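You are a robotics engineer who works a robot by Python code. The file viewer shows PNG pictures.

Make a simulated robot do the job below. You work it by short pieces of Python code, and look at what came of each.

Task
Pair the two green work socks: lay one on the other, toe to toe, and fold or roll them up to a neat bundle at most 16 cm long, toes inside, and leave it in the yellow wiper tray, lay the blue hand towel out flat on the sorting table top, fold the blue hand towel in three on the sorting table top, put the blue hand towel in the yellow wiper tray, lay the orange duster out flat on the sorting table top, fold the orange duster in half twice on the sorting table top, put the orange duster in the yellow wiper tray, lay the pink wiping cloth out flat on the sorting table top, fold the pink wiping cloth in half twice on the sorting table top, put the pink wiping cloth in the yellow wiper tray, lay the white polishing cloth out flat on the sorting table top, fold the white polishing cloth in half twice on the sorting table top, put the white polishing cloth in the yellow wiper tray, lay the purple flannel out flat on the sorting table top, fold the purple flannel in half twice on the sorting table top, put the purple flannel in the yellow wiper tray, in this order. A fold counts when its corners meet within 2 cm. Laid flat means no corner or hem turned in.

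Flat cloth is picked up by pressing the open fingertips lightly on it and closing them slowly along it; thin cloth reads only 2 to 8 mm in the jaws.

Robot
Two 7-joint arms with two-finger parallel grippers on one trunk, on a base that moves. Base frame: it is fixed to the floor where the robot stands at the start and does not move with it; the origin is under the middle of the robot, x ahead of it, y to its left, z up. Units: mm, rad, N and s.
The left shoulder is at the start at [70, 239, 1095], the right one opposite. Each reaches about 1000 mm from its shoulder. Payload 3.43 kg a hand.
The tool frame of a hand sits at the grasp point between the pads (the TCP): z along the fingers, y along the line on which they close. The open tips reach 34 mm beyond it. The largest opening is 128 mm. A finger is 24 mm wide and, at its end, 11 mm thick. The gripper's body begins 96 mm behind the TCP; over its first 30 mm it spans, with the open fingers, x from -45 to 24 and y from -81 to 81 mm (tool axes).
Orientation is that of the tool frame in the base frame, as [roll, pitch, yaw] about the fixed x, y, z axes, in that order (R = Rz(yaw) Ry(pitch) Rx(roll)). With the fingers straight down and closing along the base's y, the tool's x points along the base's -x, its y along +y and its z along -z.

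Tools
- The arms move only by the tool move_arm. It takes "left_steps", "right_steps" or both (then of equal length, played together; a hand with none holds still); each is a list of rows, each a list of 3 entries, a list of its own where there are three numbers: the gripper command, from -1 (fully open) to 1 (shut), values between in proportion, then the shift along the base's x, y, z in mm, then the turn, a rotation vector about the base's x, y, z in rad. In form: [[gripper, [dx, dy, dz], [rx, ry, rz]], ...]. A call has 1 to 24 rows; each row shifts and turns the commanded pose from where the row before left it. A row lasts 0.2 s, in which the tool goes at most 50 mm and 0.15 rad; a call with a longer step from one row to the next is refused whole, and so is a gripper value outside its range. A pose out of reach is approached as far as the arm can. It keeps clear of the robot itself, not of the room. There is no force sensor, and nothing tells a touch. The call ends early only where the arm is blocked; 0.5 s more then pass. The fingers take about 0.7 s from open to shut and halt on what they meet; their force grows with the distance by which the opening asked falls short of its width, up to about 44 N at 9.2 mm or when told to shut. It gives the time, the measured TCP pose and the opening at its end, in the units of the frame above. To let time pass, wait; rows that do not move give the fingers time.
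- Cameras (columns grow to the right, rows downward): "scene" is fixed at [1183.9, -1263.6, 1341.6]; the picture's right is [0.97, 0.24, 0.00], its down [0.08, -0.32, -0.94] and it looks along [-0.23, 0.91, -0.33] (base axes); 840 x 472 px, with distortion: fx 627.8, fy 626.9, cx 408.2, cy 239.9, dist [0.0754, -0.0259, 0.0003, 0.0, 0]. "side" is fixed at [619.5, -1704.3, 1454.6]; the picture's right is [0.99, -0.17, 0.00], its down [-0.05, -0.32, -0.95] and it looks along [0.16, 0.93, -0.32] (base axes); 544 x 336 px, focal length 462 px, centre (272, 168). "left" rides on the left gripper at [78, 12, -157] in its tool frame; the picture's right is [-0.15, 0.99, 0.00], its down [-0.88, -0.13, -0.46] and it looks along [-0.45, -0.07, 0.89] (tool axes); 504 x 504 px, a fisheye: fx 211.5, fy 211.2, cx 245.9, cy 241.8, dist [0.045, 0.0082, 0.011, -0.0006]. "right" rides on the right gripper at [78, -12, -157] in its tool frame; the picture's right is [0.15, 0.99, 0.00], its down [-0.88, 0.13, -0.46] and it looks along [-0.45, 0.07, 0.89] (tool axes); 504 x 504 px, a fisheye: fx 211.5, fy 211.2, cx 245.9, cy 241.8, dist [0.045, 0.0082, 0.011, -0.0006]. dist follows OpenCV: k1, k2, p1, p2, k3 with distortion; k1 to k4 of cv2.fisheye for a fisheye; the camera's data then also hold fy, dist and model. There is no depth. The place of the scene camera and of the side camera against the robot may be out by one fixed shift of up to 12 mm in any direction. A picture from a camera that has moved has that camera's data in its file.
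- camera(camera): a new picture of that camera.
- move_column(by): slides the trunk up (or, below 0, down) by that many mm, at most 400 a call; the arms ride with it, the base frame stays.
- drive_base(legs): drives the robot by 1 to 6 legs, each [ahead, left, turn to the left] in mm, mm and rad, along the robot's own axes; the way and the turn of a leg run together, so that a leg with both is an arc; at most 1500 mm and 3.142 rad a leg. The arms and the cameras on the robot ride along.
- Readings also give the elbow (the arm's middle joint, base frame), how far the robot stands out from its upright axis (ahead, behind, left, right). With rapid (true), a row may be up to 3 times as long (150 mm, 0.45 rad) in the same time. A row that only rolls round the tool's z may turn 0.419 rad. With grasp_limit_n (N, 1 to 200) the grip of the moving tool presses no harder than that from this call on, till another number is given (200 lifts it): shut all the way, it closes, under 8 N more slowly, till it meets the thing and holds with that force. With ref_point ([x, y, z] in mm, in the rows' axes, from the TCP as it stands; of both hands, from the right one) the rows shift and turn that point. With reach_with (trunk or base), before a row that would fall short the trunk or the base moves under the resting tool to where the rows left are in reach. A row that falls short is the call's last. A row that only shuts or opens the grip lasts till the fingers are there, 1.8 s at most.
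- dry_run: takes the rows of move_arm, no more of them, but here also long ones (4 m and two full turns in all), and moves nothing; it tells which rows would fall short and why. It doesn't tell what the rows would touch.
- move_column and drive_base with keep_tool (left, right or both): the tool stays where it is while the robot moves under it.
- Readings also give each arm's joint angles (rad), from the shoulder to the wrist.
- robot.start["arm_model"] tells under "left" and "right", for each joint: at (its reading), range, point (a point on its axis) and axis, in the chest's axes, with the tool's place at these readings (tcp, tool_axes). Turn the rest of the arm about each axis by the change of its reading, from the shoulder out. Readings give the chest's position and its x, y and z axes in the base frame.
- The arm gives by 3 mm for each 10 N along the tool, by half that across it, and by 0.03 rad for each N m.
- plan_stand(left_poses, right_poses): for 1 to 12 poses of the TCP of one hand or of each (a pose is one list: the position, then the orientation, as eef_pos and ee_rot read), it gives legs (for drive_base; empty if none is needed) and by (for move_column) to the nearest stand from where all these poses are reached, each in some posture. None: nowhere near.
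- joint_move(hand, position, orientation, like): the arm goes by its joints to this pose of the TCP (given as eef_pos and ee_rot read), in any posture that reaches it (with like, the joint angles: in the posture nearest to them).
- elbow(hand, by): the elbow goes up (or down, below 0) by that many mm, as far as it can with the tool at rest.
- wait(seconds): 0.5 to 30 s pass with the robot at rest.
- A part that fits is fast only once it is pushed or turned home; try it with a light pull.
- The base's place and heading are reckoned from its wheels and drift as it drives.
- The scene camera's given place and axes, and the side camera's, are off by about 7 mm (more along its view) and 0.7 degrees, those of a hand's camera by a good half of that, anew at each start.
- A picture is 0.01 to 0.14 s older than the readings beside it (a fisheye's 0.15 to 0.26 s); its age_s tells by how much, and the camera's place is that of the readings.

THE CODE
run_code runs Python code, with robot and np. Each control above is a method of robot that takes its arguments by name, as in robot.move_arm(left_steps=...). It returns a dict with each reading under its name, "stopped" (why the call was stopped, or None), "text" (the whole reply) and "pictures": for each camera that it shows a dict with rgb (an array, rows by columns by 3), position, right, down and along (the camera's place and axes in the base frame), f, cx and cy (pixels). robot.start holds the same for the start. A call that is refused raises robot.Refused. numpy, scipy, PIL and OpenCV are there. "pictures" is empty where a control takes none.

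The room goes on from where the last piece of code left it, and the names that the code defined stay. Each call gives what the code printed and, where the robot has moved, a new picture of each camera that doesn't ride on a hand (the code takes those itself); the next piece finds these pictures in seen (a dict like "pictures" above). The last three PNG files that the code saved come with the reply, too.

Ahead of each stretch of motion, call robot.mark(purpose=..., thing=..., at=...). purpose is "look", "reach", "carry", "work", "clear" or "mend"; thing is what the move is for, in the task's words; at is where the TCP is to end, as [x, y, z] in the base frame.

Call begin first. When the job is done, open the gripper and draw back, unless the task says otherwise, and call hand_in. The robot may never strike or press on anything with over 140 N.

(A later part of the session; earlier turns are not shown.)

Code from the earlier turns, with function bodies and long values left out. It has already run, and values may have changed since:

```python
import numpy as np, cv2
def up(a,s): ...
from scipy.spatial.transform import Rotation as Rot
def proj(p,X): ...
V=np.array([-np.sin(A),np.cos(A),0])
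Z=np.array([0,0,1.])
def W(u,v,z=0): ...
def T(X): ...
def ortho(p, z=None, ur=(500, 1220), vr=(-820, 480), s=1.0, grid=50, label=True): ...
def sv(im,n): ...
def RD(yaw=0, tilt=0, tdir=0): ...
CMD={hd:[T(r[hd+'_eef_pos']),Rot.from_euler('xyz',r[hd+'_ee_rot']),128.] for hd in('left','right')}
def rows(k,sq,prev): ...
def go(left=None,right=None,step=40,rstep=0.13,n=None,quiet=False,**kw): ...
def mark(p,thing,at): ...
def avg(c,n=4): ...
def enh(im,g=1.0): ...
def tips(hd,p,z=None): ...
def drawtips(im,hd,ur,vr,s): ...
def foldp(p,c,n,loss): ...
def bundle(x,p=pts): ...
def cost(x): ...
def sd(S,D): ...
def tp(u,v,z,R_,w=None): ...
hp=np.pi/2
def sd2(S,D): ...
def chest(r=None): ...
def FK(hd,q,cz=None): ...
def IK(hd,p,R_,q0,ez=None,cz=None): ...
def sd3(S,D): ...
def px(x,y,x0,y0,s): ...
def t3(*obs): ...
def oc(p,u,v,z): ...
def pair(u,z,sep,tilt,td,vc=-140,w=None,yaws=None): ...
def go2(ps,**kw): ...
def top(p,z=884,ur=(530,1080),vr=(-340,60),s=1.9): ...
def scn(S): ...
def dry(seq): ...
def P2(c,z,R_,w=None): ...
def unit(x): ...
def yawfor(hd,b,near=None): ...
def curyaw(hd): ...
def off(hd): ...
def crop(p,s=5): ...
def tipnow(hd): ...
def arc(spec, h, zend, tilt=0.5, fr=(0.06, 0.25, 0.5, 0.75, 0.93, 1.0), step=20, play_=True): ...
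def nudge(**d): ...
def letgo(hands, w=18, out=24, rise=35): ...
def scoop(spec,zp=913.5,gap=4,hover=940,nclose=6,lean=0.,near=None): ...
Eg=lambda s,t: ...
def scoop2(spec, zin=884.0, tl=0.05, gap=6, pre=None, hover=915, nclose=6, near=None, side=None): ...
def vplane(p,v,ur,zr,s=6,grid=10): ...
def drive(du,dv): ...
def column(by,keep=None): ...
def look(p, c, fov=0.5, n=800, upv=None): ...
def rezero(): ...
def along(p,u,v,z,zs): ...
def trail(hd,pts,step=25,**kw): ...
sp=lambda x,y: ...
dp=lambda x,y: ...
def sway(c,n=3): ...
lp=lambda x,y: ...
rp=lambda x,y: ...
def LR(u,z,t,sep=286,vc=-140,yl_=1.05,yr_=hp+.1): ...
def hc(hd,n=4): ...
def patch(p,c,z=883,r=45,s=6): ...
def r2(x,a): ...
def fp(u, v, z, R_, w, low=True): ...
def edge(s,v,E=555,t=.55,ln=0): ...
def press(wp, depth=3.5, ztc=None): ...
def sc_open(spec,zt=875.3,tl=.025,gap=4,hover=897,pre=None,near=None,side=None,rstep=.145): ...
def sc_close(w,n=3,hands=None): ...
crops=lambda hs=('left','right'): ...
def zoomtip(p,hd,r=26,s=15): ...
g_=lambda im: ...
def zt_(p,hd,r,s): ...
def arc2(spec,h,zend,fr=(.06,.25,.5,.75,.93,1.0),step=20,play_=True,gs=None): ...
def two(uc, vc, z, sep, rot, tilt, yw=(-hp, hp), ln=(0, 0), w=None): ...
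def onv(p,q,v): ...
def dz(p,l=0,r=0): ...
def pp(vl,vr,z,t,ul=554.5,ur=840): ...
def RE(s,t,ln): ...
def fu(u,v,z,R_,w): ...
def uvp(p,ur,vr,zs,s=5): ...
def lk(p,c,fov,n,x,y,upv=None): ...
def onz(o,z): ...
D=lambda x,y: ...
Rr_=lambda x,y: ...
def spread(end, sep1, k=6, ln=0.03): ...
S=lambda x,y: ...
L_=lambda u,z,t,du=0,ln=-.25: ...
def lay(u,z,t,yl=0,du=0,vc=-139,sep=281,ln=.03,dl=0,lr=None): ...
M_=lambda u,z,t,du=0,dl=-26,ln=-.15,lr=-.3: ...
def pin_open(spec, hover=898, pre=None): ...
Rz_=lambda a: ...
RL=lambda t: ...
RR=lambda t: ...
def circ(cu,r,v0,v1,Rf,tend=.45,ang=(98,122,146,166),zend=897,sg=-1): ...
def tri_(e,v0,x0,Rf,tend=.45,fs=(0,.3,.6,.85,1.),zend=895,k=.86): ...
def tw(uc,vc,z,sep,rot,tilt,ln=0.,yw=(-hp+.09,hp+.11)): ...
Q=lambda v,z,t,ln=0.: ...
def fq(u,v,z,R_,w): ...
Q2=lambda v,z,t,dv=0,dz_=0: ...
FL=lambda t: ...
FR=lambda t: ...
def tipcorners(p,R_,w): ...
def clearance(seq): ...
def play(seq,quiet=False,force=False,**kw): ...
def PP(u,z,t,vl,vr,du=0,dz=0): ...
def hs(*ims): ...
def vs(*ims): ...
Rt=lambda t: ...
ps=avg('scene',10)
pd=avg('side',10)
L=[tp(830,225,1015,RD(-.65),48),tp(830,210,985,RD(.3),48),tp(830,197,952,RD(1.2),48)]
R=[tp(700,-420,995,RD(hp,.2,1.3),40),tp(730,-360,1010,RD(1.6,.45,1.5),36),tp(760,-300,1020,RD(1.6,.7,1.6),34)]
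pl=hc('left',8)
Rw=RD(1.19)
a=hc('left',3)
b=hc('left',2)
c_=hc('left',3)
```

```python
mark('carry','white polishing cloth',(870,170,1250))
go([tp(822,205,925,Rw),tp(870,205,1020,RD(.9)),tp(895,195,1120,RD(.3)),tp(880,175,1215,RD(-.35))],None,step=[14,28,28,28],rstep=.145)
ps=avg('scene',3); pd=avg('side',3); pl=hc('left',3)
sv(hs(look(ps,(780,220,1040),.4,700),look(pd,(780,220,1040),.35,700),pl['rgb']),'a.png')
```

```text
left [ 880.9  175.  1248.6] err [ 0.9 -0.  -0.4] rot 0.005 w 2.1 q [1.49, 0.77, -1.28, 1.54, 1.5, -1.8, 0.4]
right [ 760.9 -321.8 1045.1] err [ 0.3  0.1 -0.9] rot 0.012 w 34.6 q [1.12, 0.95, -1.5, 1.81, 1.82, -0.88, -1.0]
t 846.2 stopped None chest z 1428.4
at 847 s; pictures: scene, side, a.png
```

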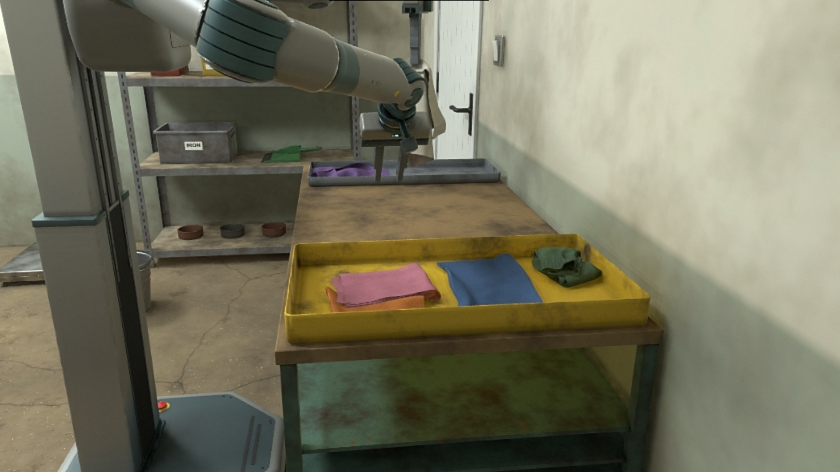

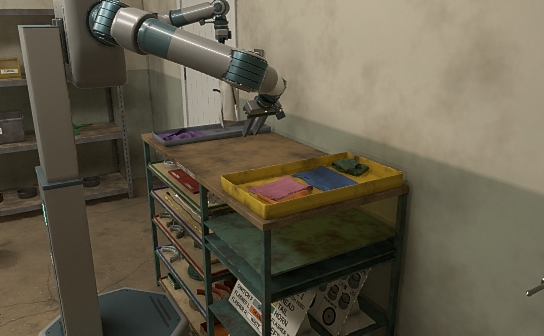

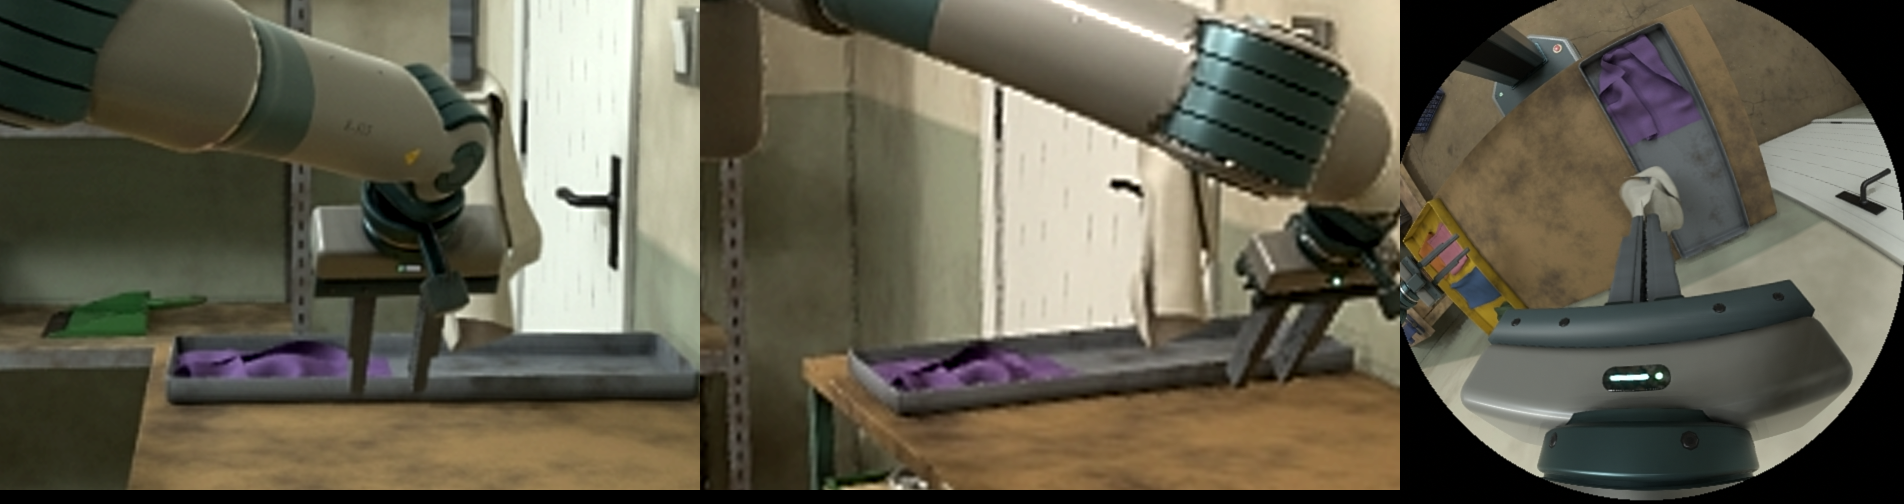

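```python
mark('carry','white polishing cloth',(800,-30,1290))
go([tp(845,80,1245,RD(-.95)),tp(800,-30,1255,RD(-hp))],[tp(765,-285,1015,RD(1.6,.95,1.6),34),tp(770,-270,1010,RD(1.6,1.2,1.6),34)],step=26,rstep=.13)
robot.wait(seconds=1.0)
ps=avg('scene',4); pd=avg('side',4); pl=hc('left',4); pr=hc('right',4)
print(T(pr['position']))
c=(800,-30,1090)
def lookv(p,c,fov,n=700,w=.7):
    X=W(*c); a=unit(X-p['position']); r=unit(np.cross(a,Z)); d=np.cross(a,r)
    t=np.linspace(-fov/2,fov/2,n); m=int(n*(1-w)/2); xx,yy=np.meshgrid(t[m:n-m],t)
    q=proj(p,p['position']+300*(a+xx[...,None]*r+yy[...,None]*d)).astype(np.float32)
    return enh(cv2.remap(p['rgb'],q[...,0],q[...,1],cv2.INTER_CUBIC))
def lkv(p,c,fov,x,y,n=700,w=.7):
    X=W(*c); a=unit(X-p['position']); r=unit(np.cross(a,Z)); d=np.cross(a,r); m=int(n*(1-w)/2)
    return (p,proj(p,p['position']+300*(a+(-fov/2+fov*(x+m)/(n-1))*r+(-fov/2+fov*y/(n-1))*d)))
sv(hs(lookv(ps,c,.28),lookv(pd,c,.22),lookv(pr,c,1.15),crop(pl,3.5)),'a.png')
sv(hs(up(pr['rgb'],1.5),up(pl['rgb'],1.5)),'b.png')
```

```text
left [ 800.7  -30.9 1289.4] err [ 0.7 -0.9  0.4] rot 0.008 w 2.1 q [1.62, 0.5, -1.38, 1.78, 1.66, -1.76, -0.28]
right [ 772.3 -302.7 1023.9] err [ 1.4 -1.   1.6] rot 0.007 w 34.6 q [0.77, 0.86, -1.2, 1.51, 2.4, -0.93, -1.67]
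t 849.5 stopped None chest z 1430.3
[ 788.74415839 -480.28134362 1005.3328163 ]
at 851 s; pictures: scene, side, a.png, b.png
```

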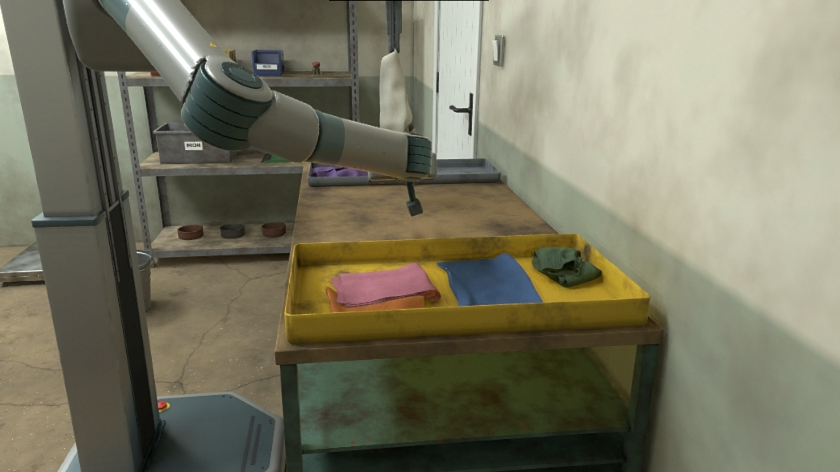

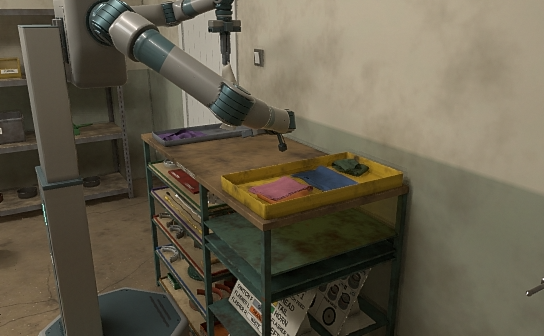

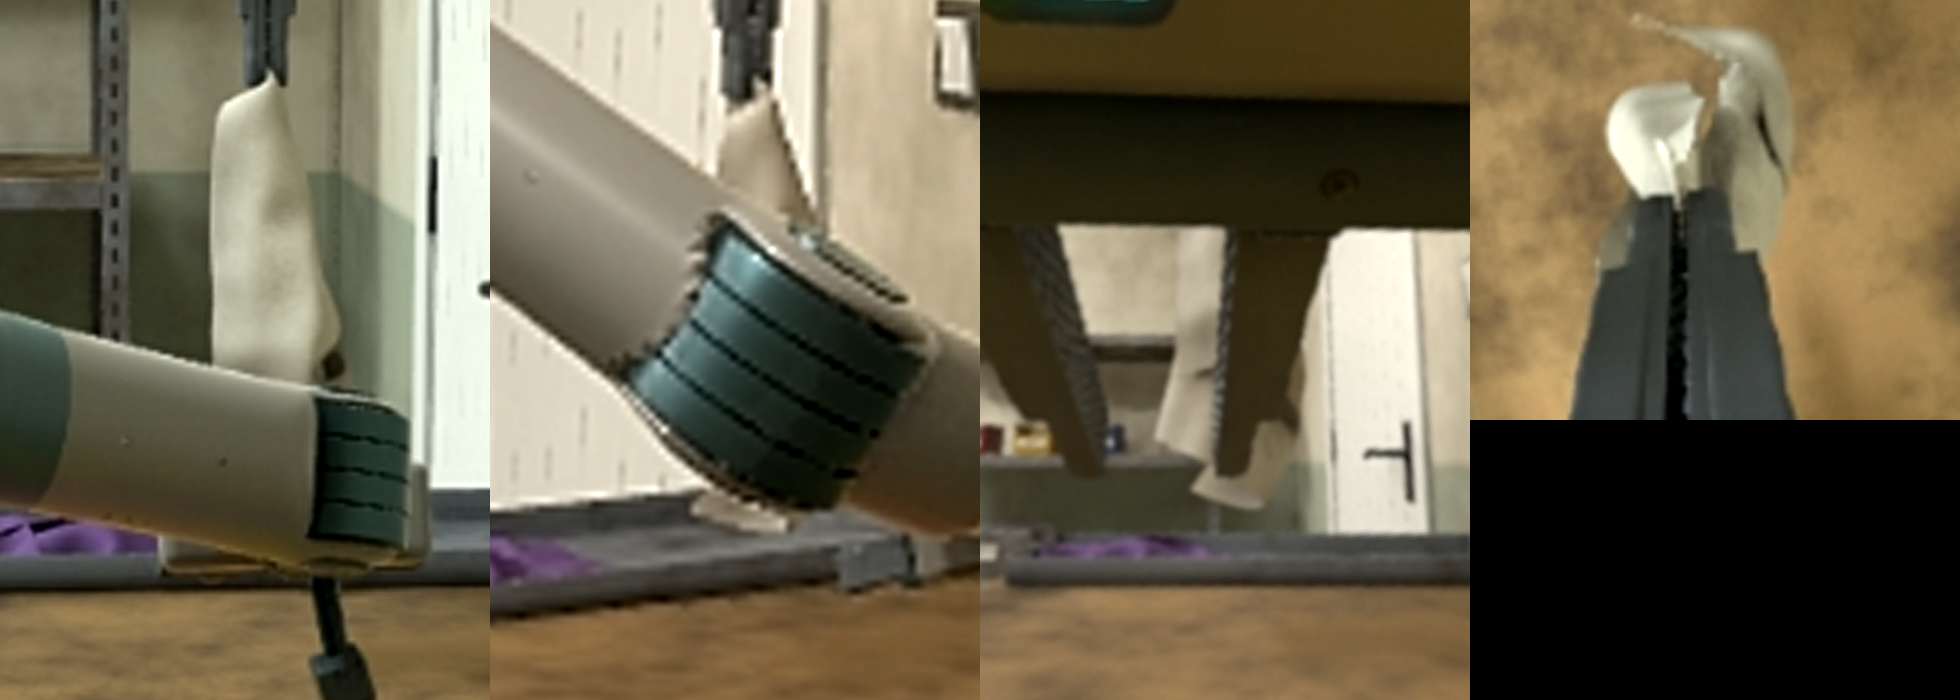

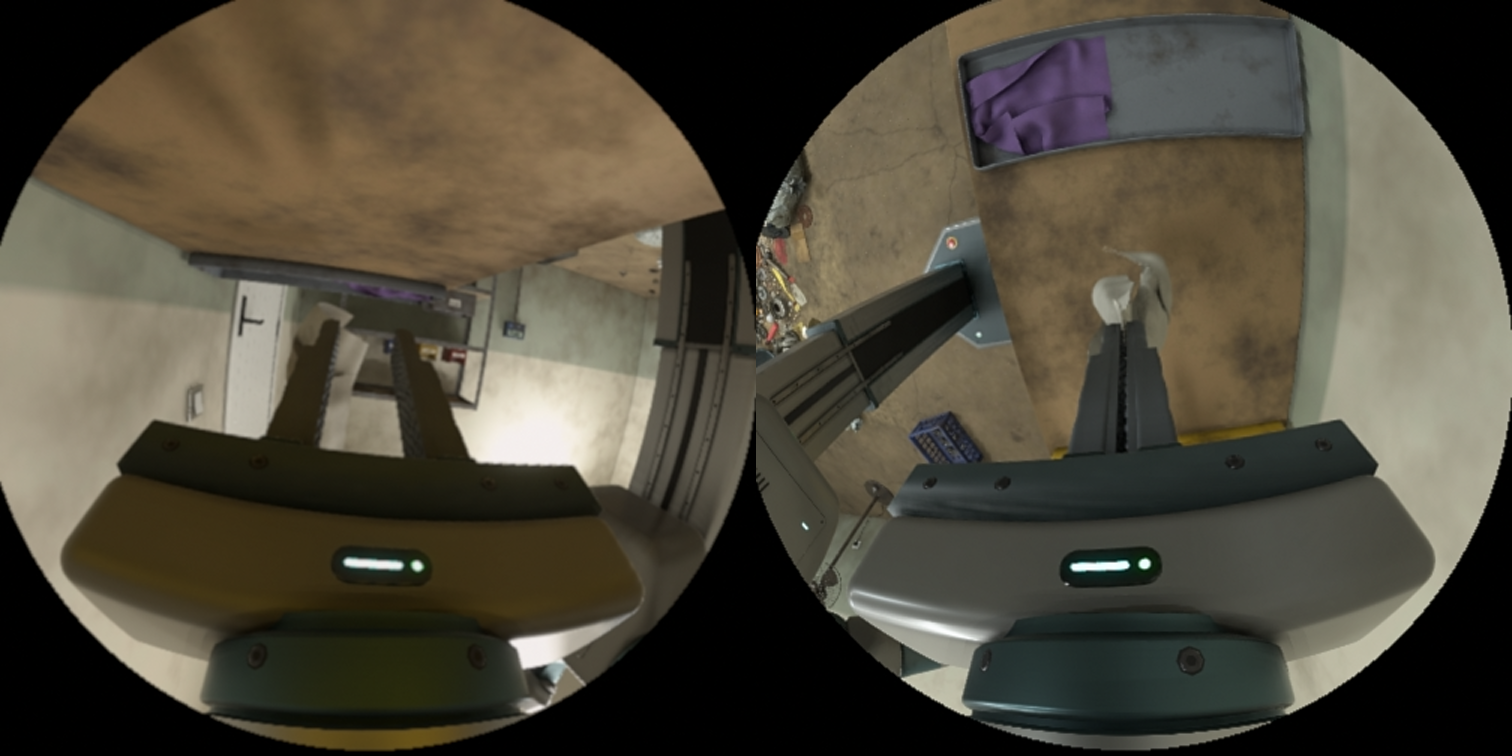

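```python
pl=hc('left',10); pr=hc('right',10)
sv(hs(look(pr,(800,-30,1030),.55,1000),look(pl,(800,-20,1130),.55,1000,upv=V)),'a.png')
sv(hs(lookv(avg('scene',8),(800,-30,1170),.16,800),look(avg('side',8),(800,-30,970),.08,700)),'b.png')
print(T(pl['position']))
```

```text
[ 813.65851142   47.90008818 1446.39300006]
at 854 s; pictures: a.png, b.png
```

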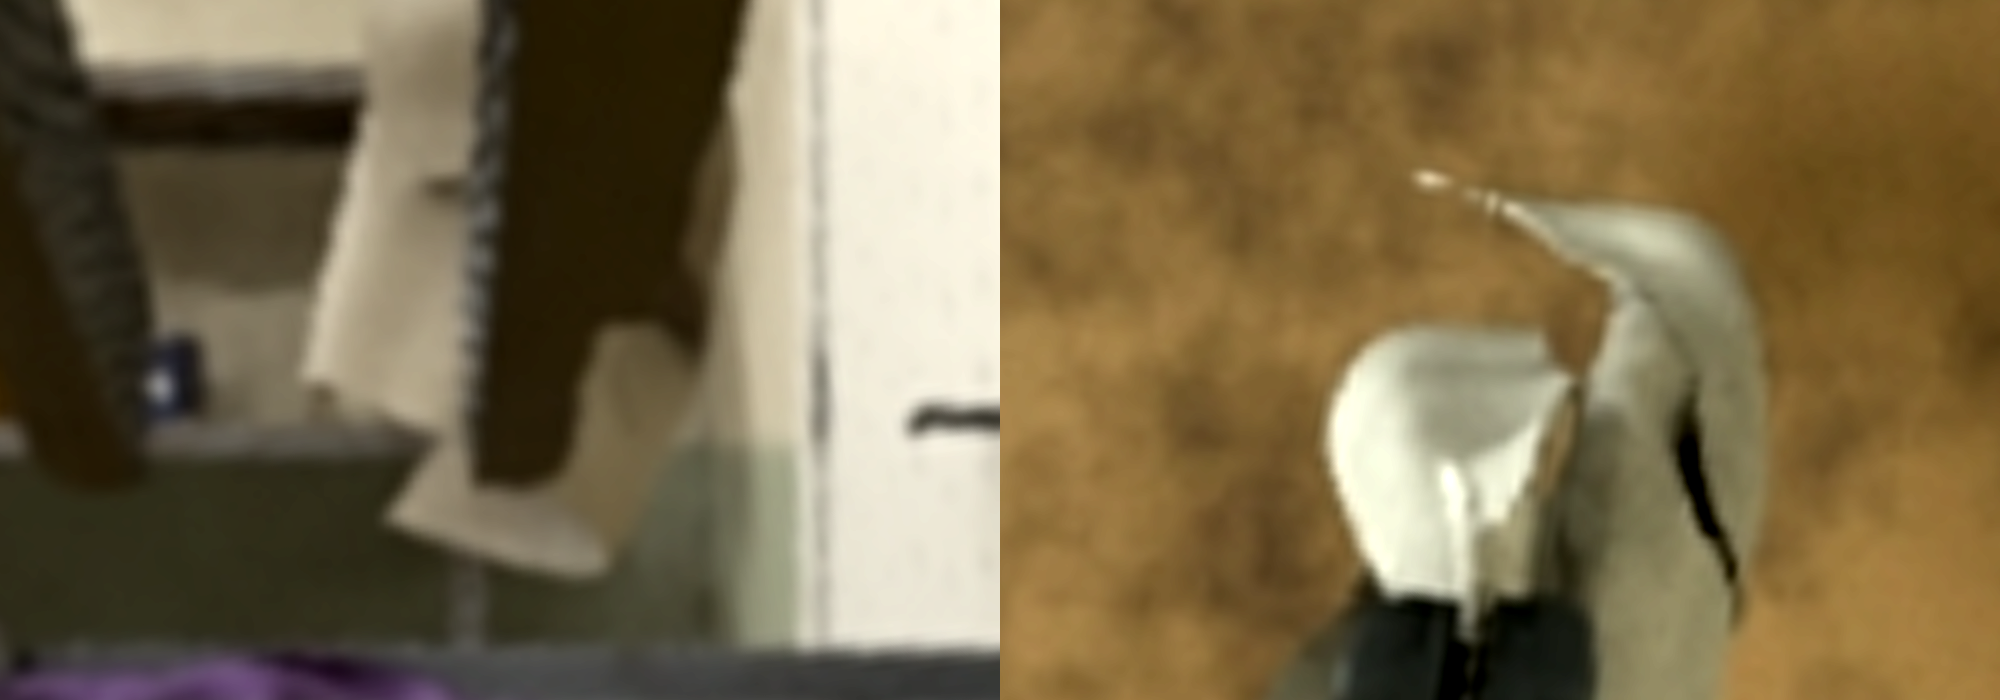

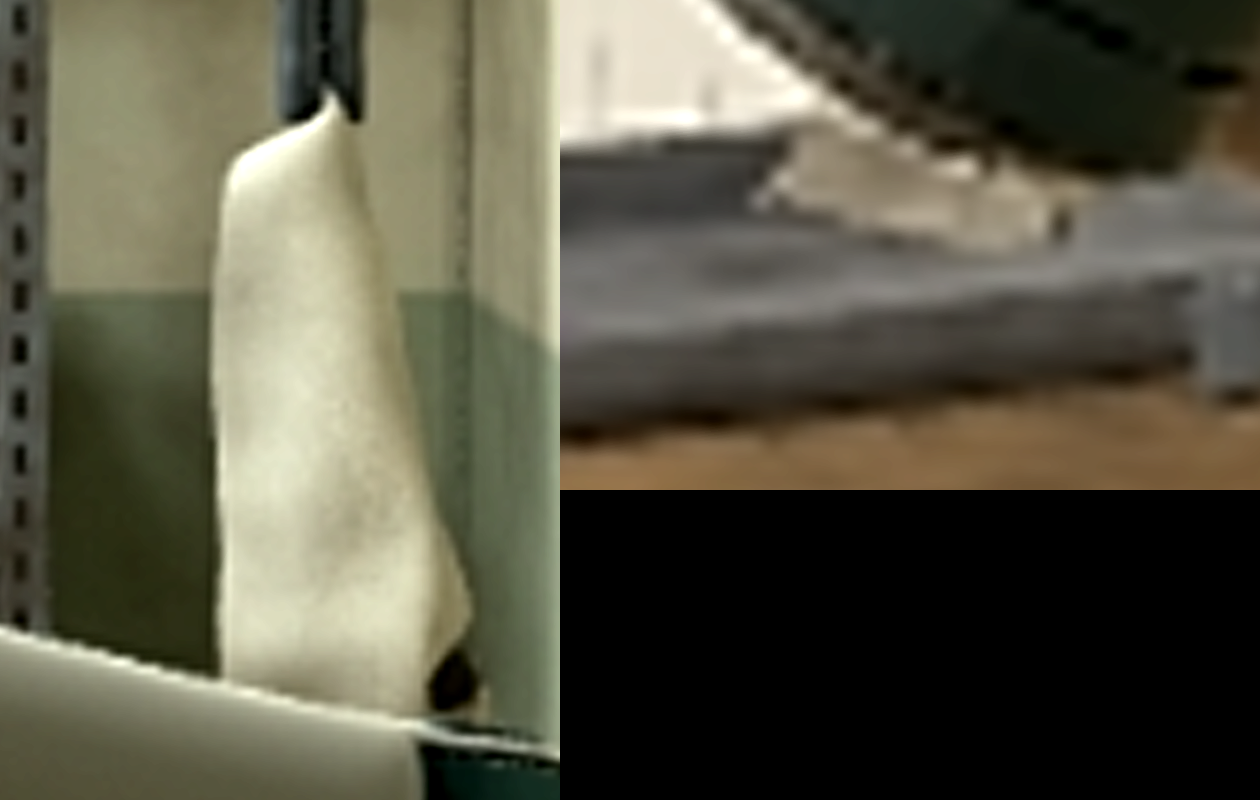

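```python
mark('reach','white polishing cloth',(805,-250,1035))
go([tp(800,-30,1290,RD(-2.25)),tp(800,-30,1300,RD(-2.95))],[tp(790,-245,1015,RD(1.6,1.25,1.6),70),tp(805,-220,1025,RD(1.6,1.3,1.6),90)],step=26,rstep=.12)
robot.wait(seconds=.8)
ps=avg('scene',6); pd=avg('side',6); pl=hc('left',8); pr=hc('right',8)
c=(800,-30,1110)
sv(hs(lookv(ps,c,.28),lookv(pd,c,.22),lookv(pr,c,.9),look(pl,(800,-30,1170),.55,700,upv=V)),'a.png')
print(T(pl['position']),T(pr['position']))
```

```text
left [ 801.   -29.8 1334.2] err [1.  0.2 0.2] rot 0.011 w 2.1 q [1.76, 0.5, -1.45, 1.74, 1.78, -1.74, -1.68]
right [ 807.8 -254.5 1033.9] err [ 1.8 -1.7 -0.2] rot 0.012 w 89.9 q [0.79, 0.73, -1.18, 1.4, 2.46, -0.96, -1.7]
t 857.2 stopped None chest z 1427.7
[ 881.79967407  -26.0262487  1490.69300006] [ 823.79920361 -427.93860305  998.73037026]
at 859 s; pictures: scene, side
```

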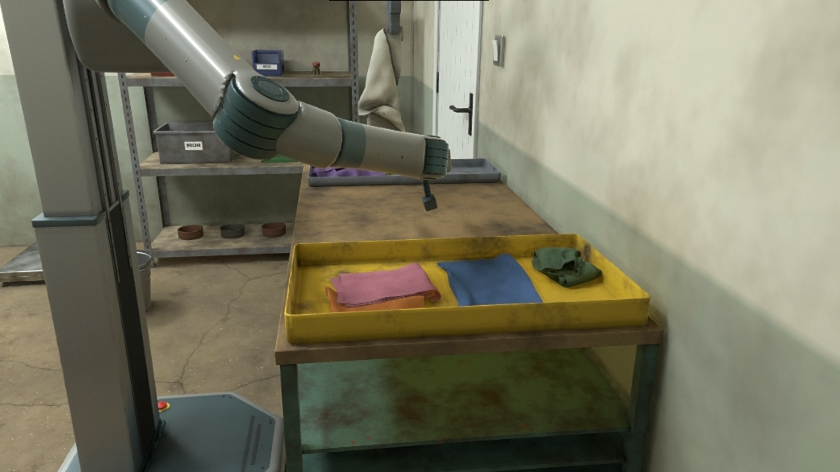

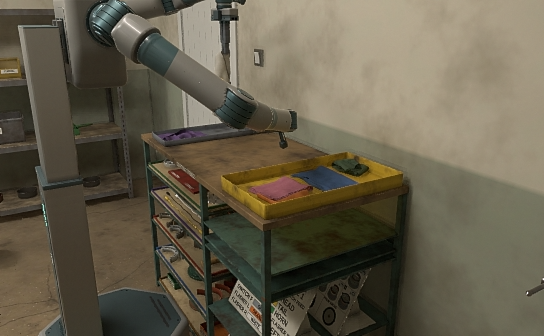

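```python
sv(hs(lookv(ps,c,.28,900),lookv(pr,c,.9,900)),'a.png'); sv(hs(look(pl,(800,-30,1170),.55,900,upv=V),look(pr,(800,-30,1050),.5,900)),'b.png')
```

```text
at 859 s; pictures: a.png, b.png
```

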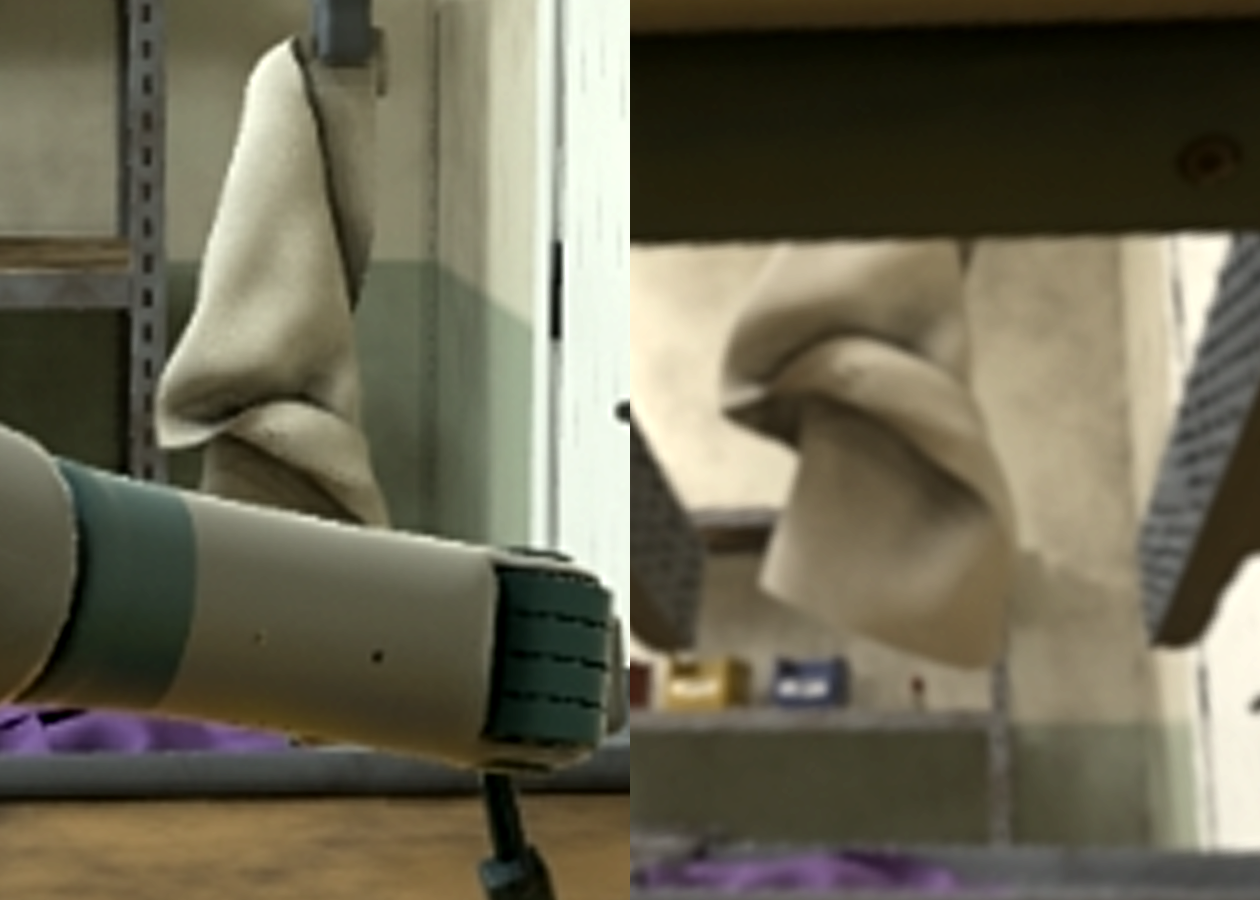

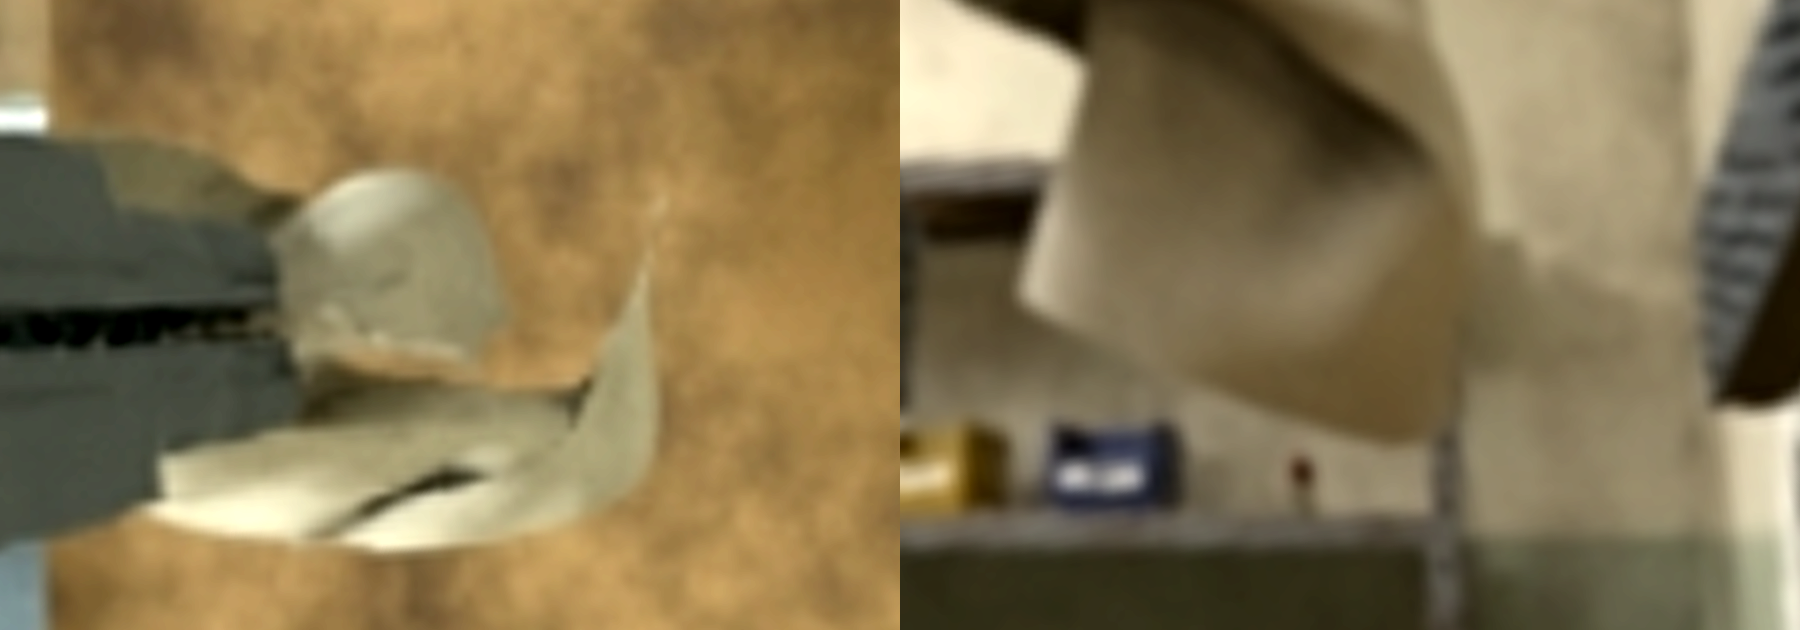

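```python
mark('work','white polishing cloth',(800,-30,1354))
p0,R0,w0=CMD['left']
seq={'left':[[p0+np.array([0,0,dz]),R0,w0] for dz in (90,90,-40,100,-40,100,20)]}
play(seq,rapid=True)
robot.wait(seconds=1.0)
ps=avg('scene',4); pl=hc('left',4); pr=hc('right',4)
sv(hs(lookv(ps,c,.3,800),lookv(pr,c,.9,800),look(pl,(800,-30,1170),.6,700,upv=V)),'a.png')
```

```text
left [ 801.6  -32.1 1355.2] err [ 1.6 -2.1  1.2] rot 0.011 w 2.1 q [1.83, 0.5, -1.5, 1.72, 1.83, -1.72, -1.7]
right [ 807.6 -254.1 1033.7] err [ 1.7 -1.3 -0.4] rot 0.011 w 89.9 q [0.79, 0.73, -1.18, 1.38, 2.46, -0.96, -1.71]
t 862.3 stopped None chest z 1430.5
at 864 s; pictures: scene, side, a.png
```

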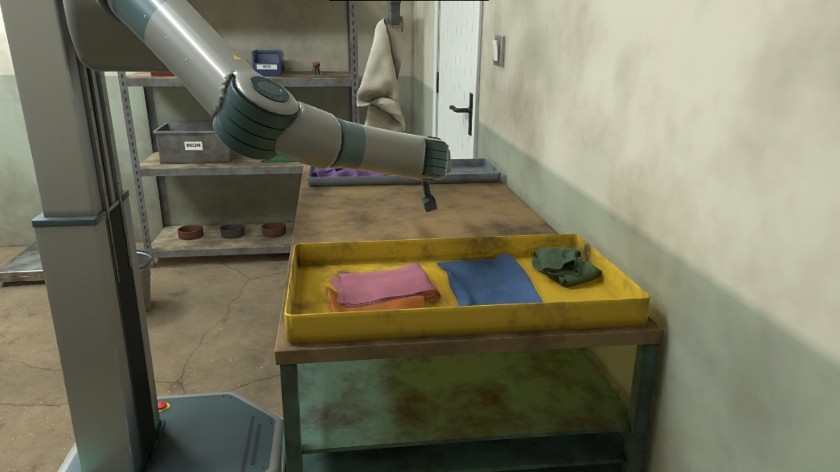

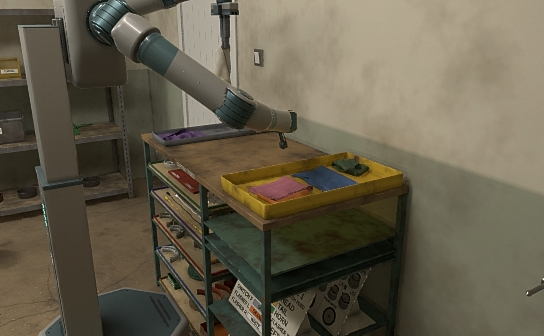

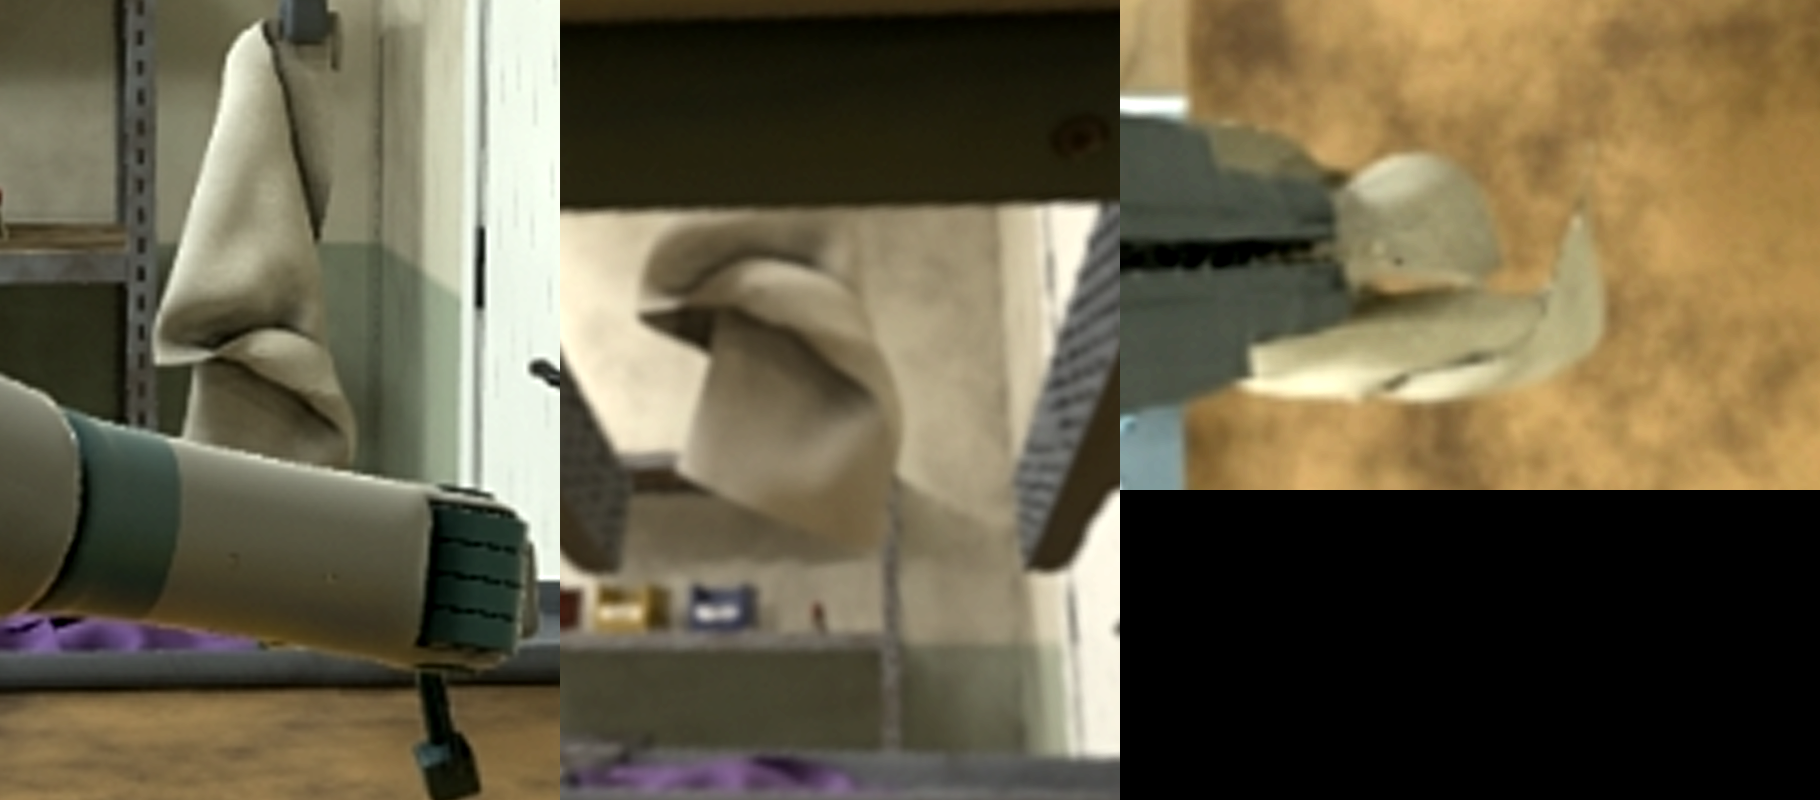

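```python
mark('reach','white polishing cloth',(798,-160,1065))
go([tp(805,-30,1320,RD(-1.9)),tp(810,-30,1318,RD(-.8)),tp(815,-30,1315,RD(.24))],[tp(803,-190,1035,RD(1.6,1.33,1.6),75),tp(800,-160,1046,RD(1.6,1.36,1.6),60),tp(798,-130,1056,RD(1.6,1.38,1.6),44)],step=26,rstep=.145)
robot.wait(seconds=.8)
ps=avg('scene',4); pd=avg('side',4); pl=hc('left',6); pr=hc('right',6)
c=(805,-40,1110)
sv(hs(lookv(ps,c,.3,800),lookv(pr,c,.9,800),look(pl,(810,-40,1170),.6,700,upv=V)),'a.png')
print(T(pl['position']),T(pr['position']))
```

```text
left [ 816.5  -32.3 1349.1] err [ 1.5 -2.3  0.1] rot 0.007 w 2.1 q [2.04, 0.46, -1.84, 1.67, 1.98, -1.49, 1.39]
right [ 798.8 -164.3 1063.5] err [-0.2 -0.9  1.1] rot 0.005 w 44.2 q [0.79, 0.63, -1.18, 1.48, 2.44, -0.82, -1.63]
t 869.6 stopped None chest z 1430.1
[ 737.04807529  -40.76330496 1506.498     ] [ 817.92176392 -334.27847051 1014.16219203]
at 871 s; pictures: scene, side, a.png
```

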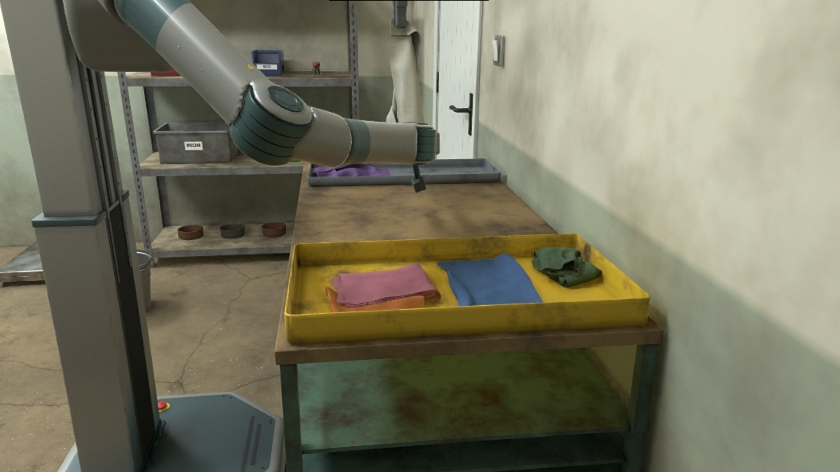

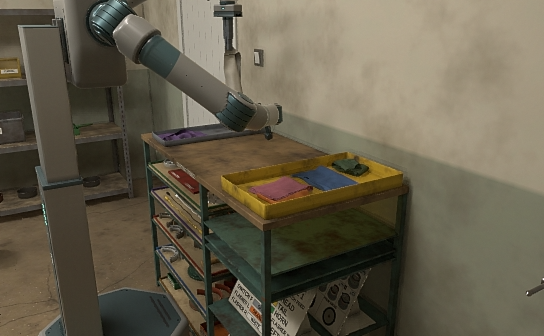

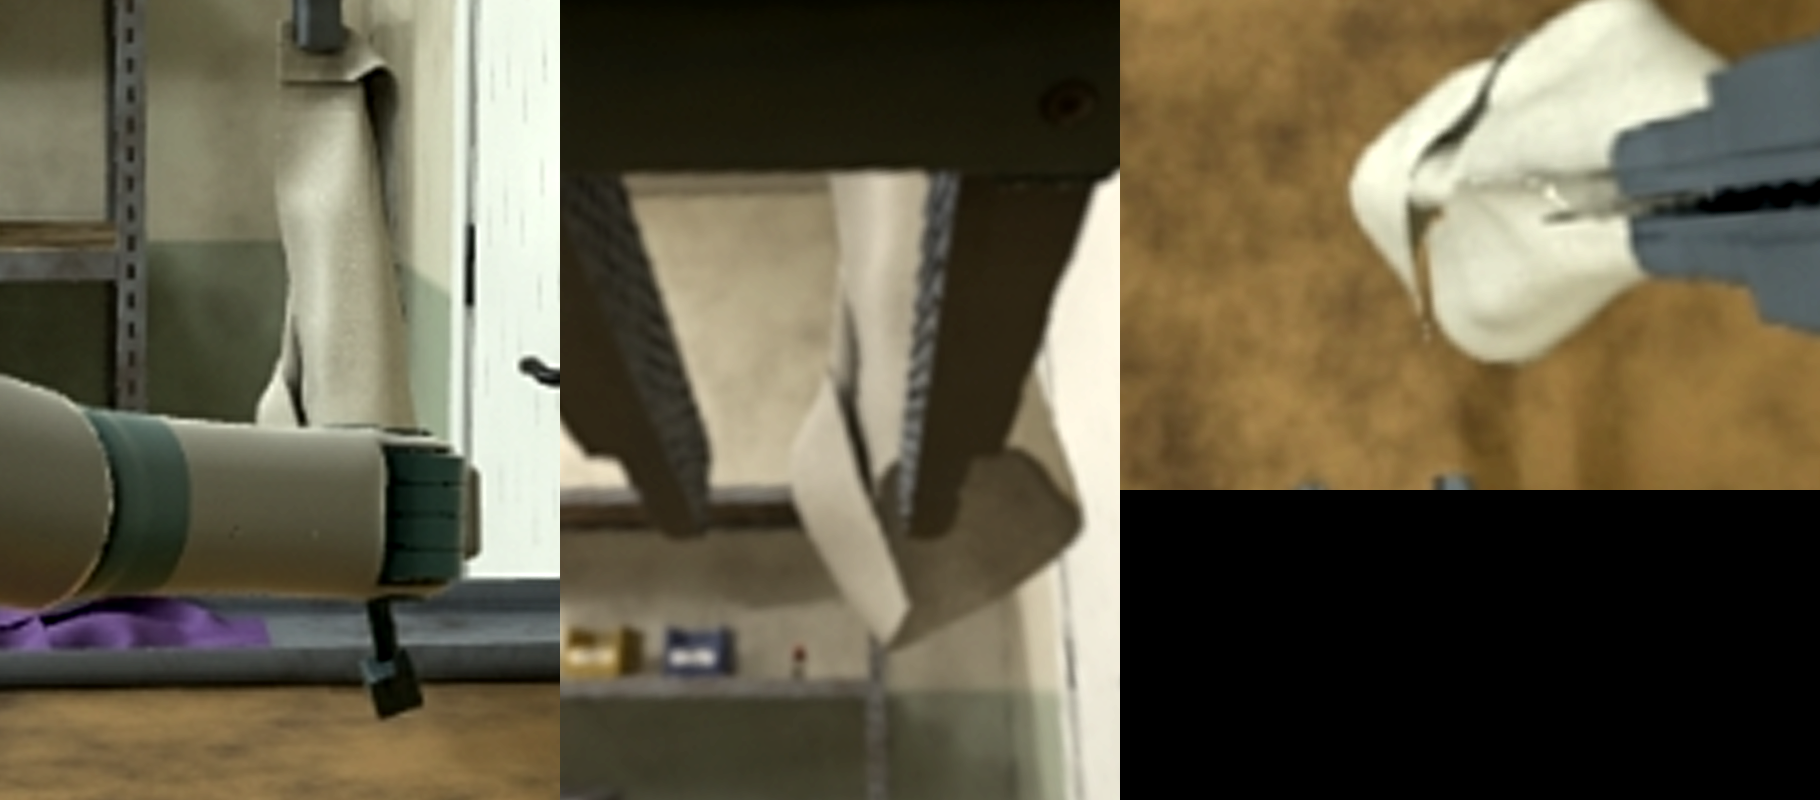

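```python
c2=(810,-40,1170)
tipw=t3(lkv(pr,c,.9,350,608,800),lk(pl,c2,.6,700,308,340,upv=V)); print(tipw)
print('upper hem',t3(lkv(pr,c,.9,268,375,800),lk(pl,c2,.6,700,290,200,upv=V)))
print('bulge',t3(lkv(pr,c,.9,233,470,800),lk(pl,c2,.6,700,232,190,upv=V)))
sv(hs(look(pr,(800,-55,1065),.5,900),look(pl,(795,-50,1080),.3,900,upv=V)),'a.png')
```

```text
(array([ 824.2,  -79.1, 1035.1]), [2.3, 2.3])
upper hem (array([ 799.9,  -25.2, 1124.4]), [0.2, 0.2])
bulge (array([ 785.8,  -20.3, 1089.6]), [1.4, 1.4])
at 871 s; pictures: a.png
```

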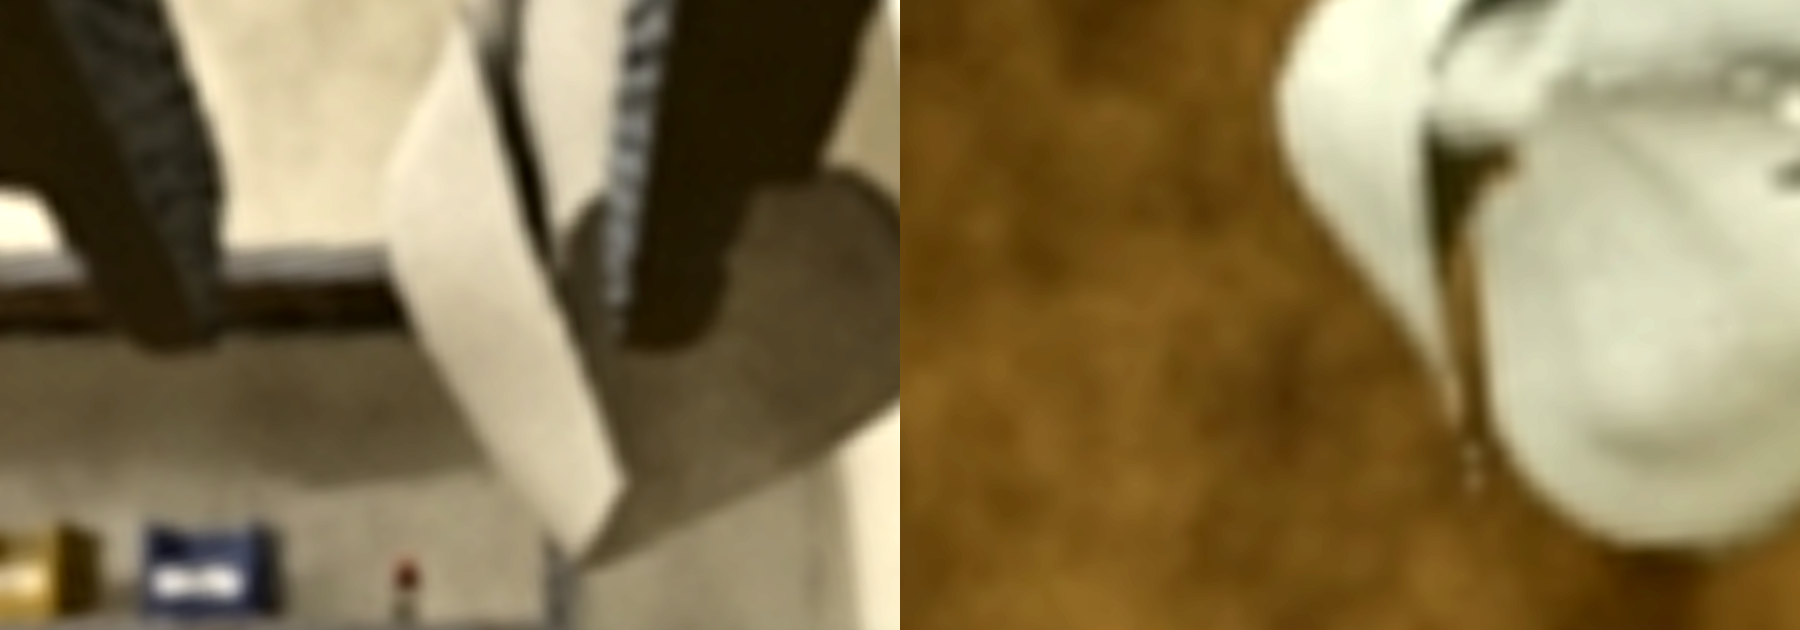

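```python
def RF(f,x):
    f=unit(W(*f)); x=W(*x); x=unit(x-f*(x@f)); return Rot.from_matrix(np.array([x,np.cross(f,x),f]).T)
Rc=RF((-.11,.97,-.22),(.2,-.2,-.96))
mark('reach','white polishing cloth',(823,-88,1048))
go(None,[tp(824,-98,1051,Rc,32),tp(820,-56,1041,Rc,28)],step=[16,12],quiet=True)
a=hc('right',2); al=hc('left',2)
go(None,[(None,None,0)],n=[3])
pr=hc('right',3); pl=hc('left',3)
sv(vs(hs(look(a,(820,-60,1045),.5,700),look(al,(815,-60,1050),.3,700,upv=V)),hs(look(pr,(820,-60,1045),.5,700),look(pl,(815,-60,1050),.3,700,upv=V))),'a.png')
```

```text
left [ 816.9  -32.  1349.2] err [ 1.9 -2.   0.2] rot 0.007 w 2.1 q [2.04, 0.46, -1.84, 1.67, 1.98, -1.49, 1.39]
right [ 825.8  -91.1 1048.8] err [ 2.  -2.1  0.3] rot 0.012 w 1.8 q [0.85, 0.43, -1.19, 1.27, 2.35, -0.91, -1.78]
t 873.9 stopped None chest z 1429.6
at 874 s; pictures: scene, side, a.png
```

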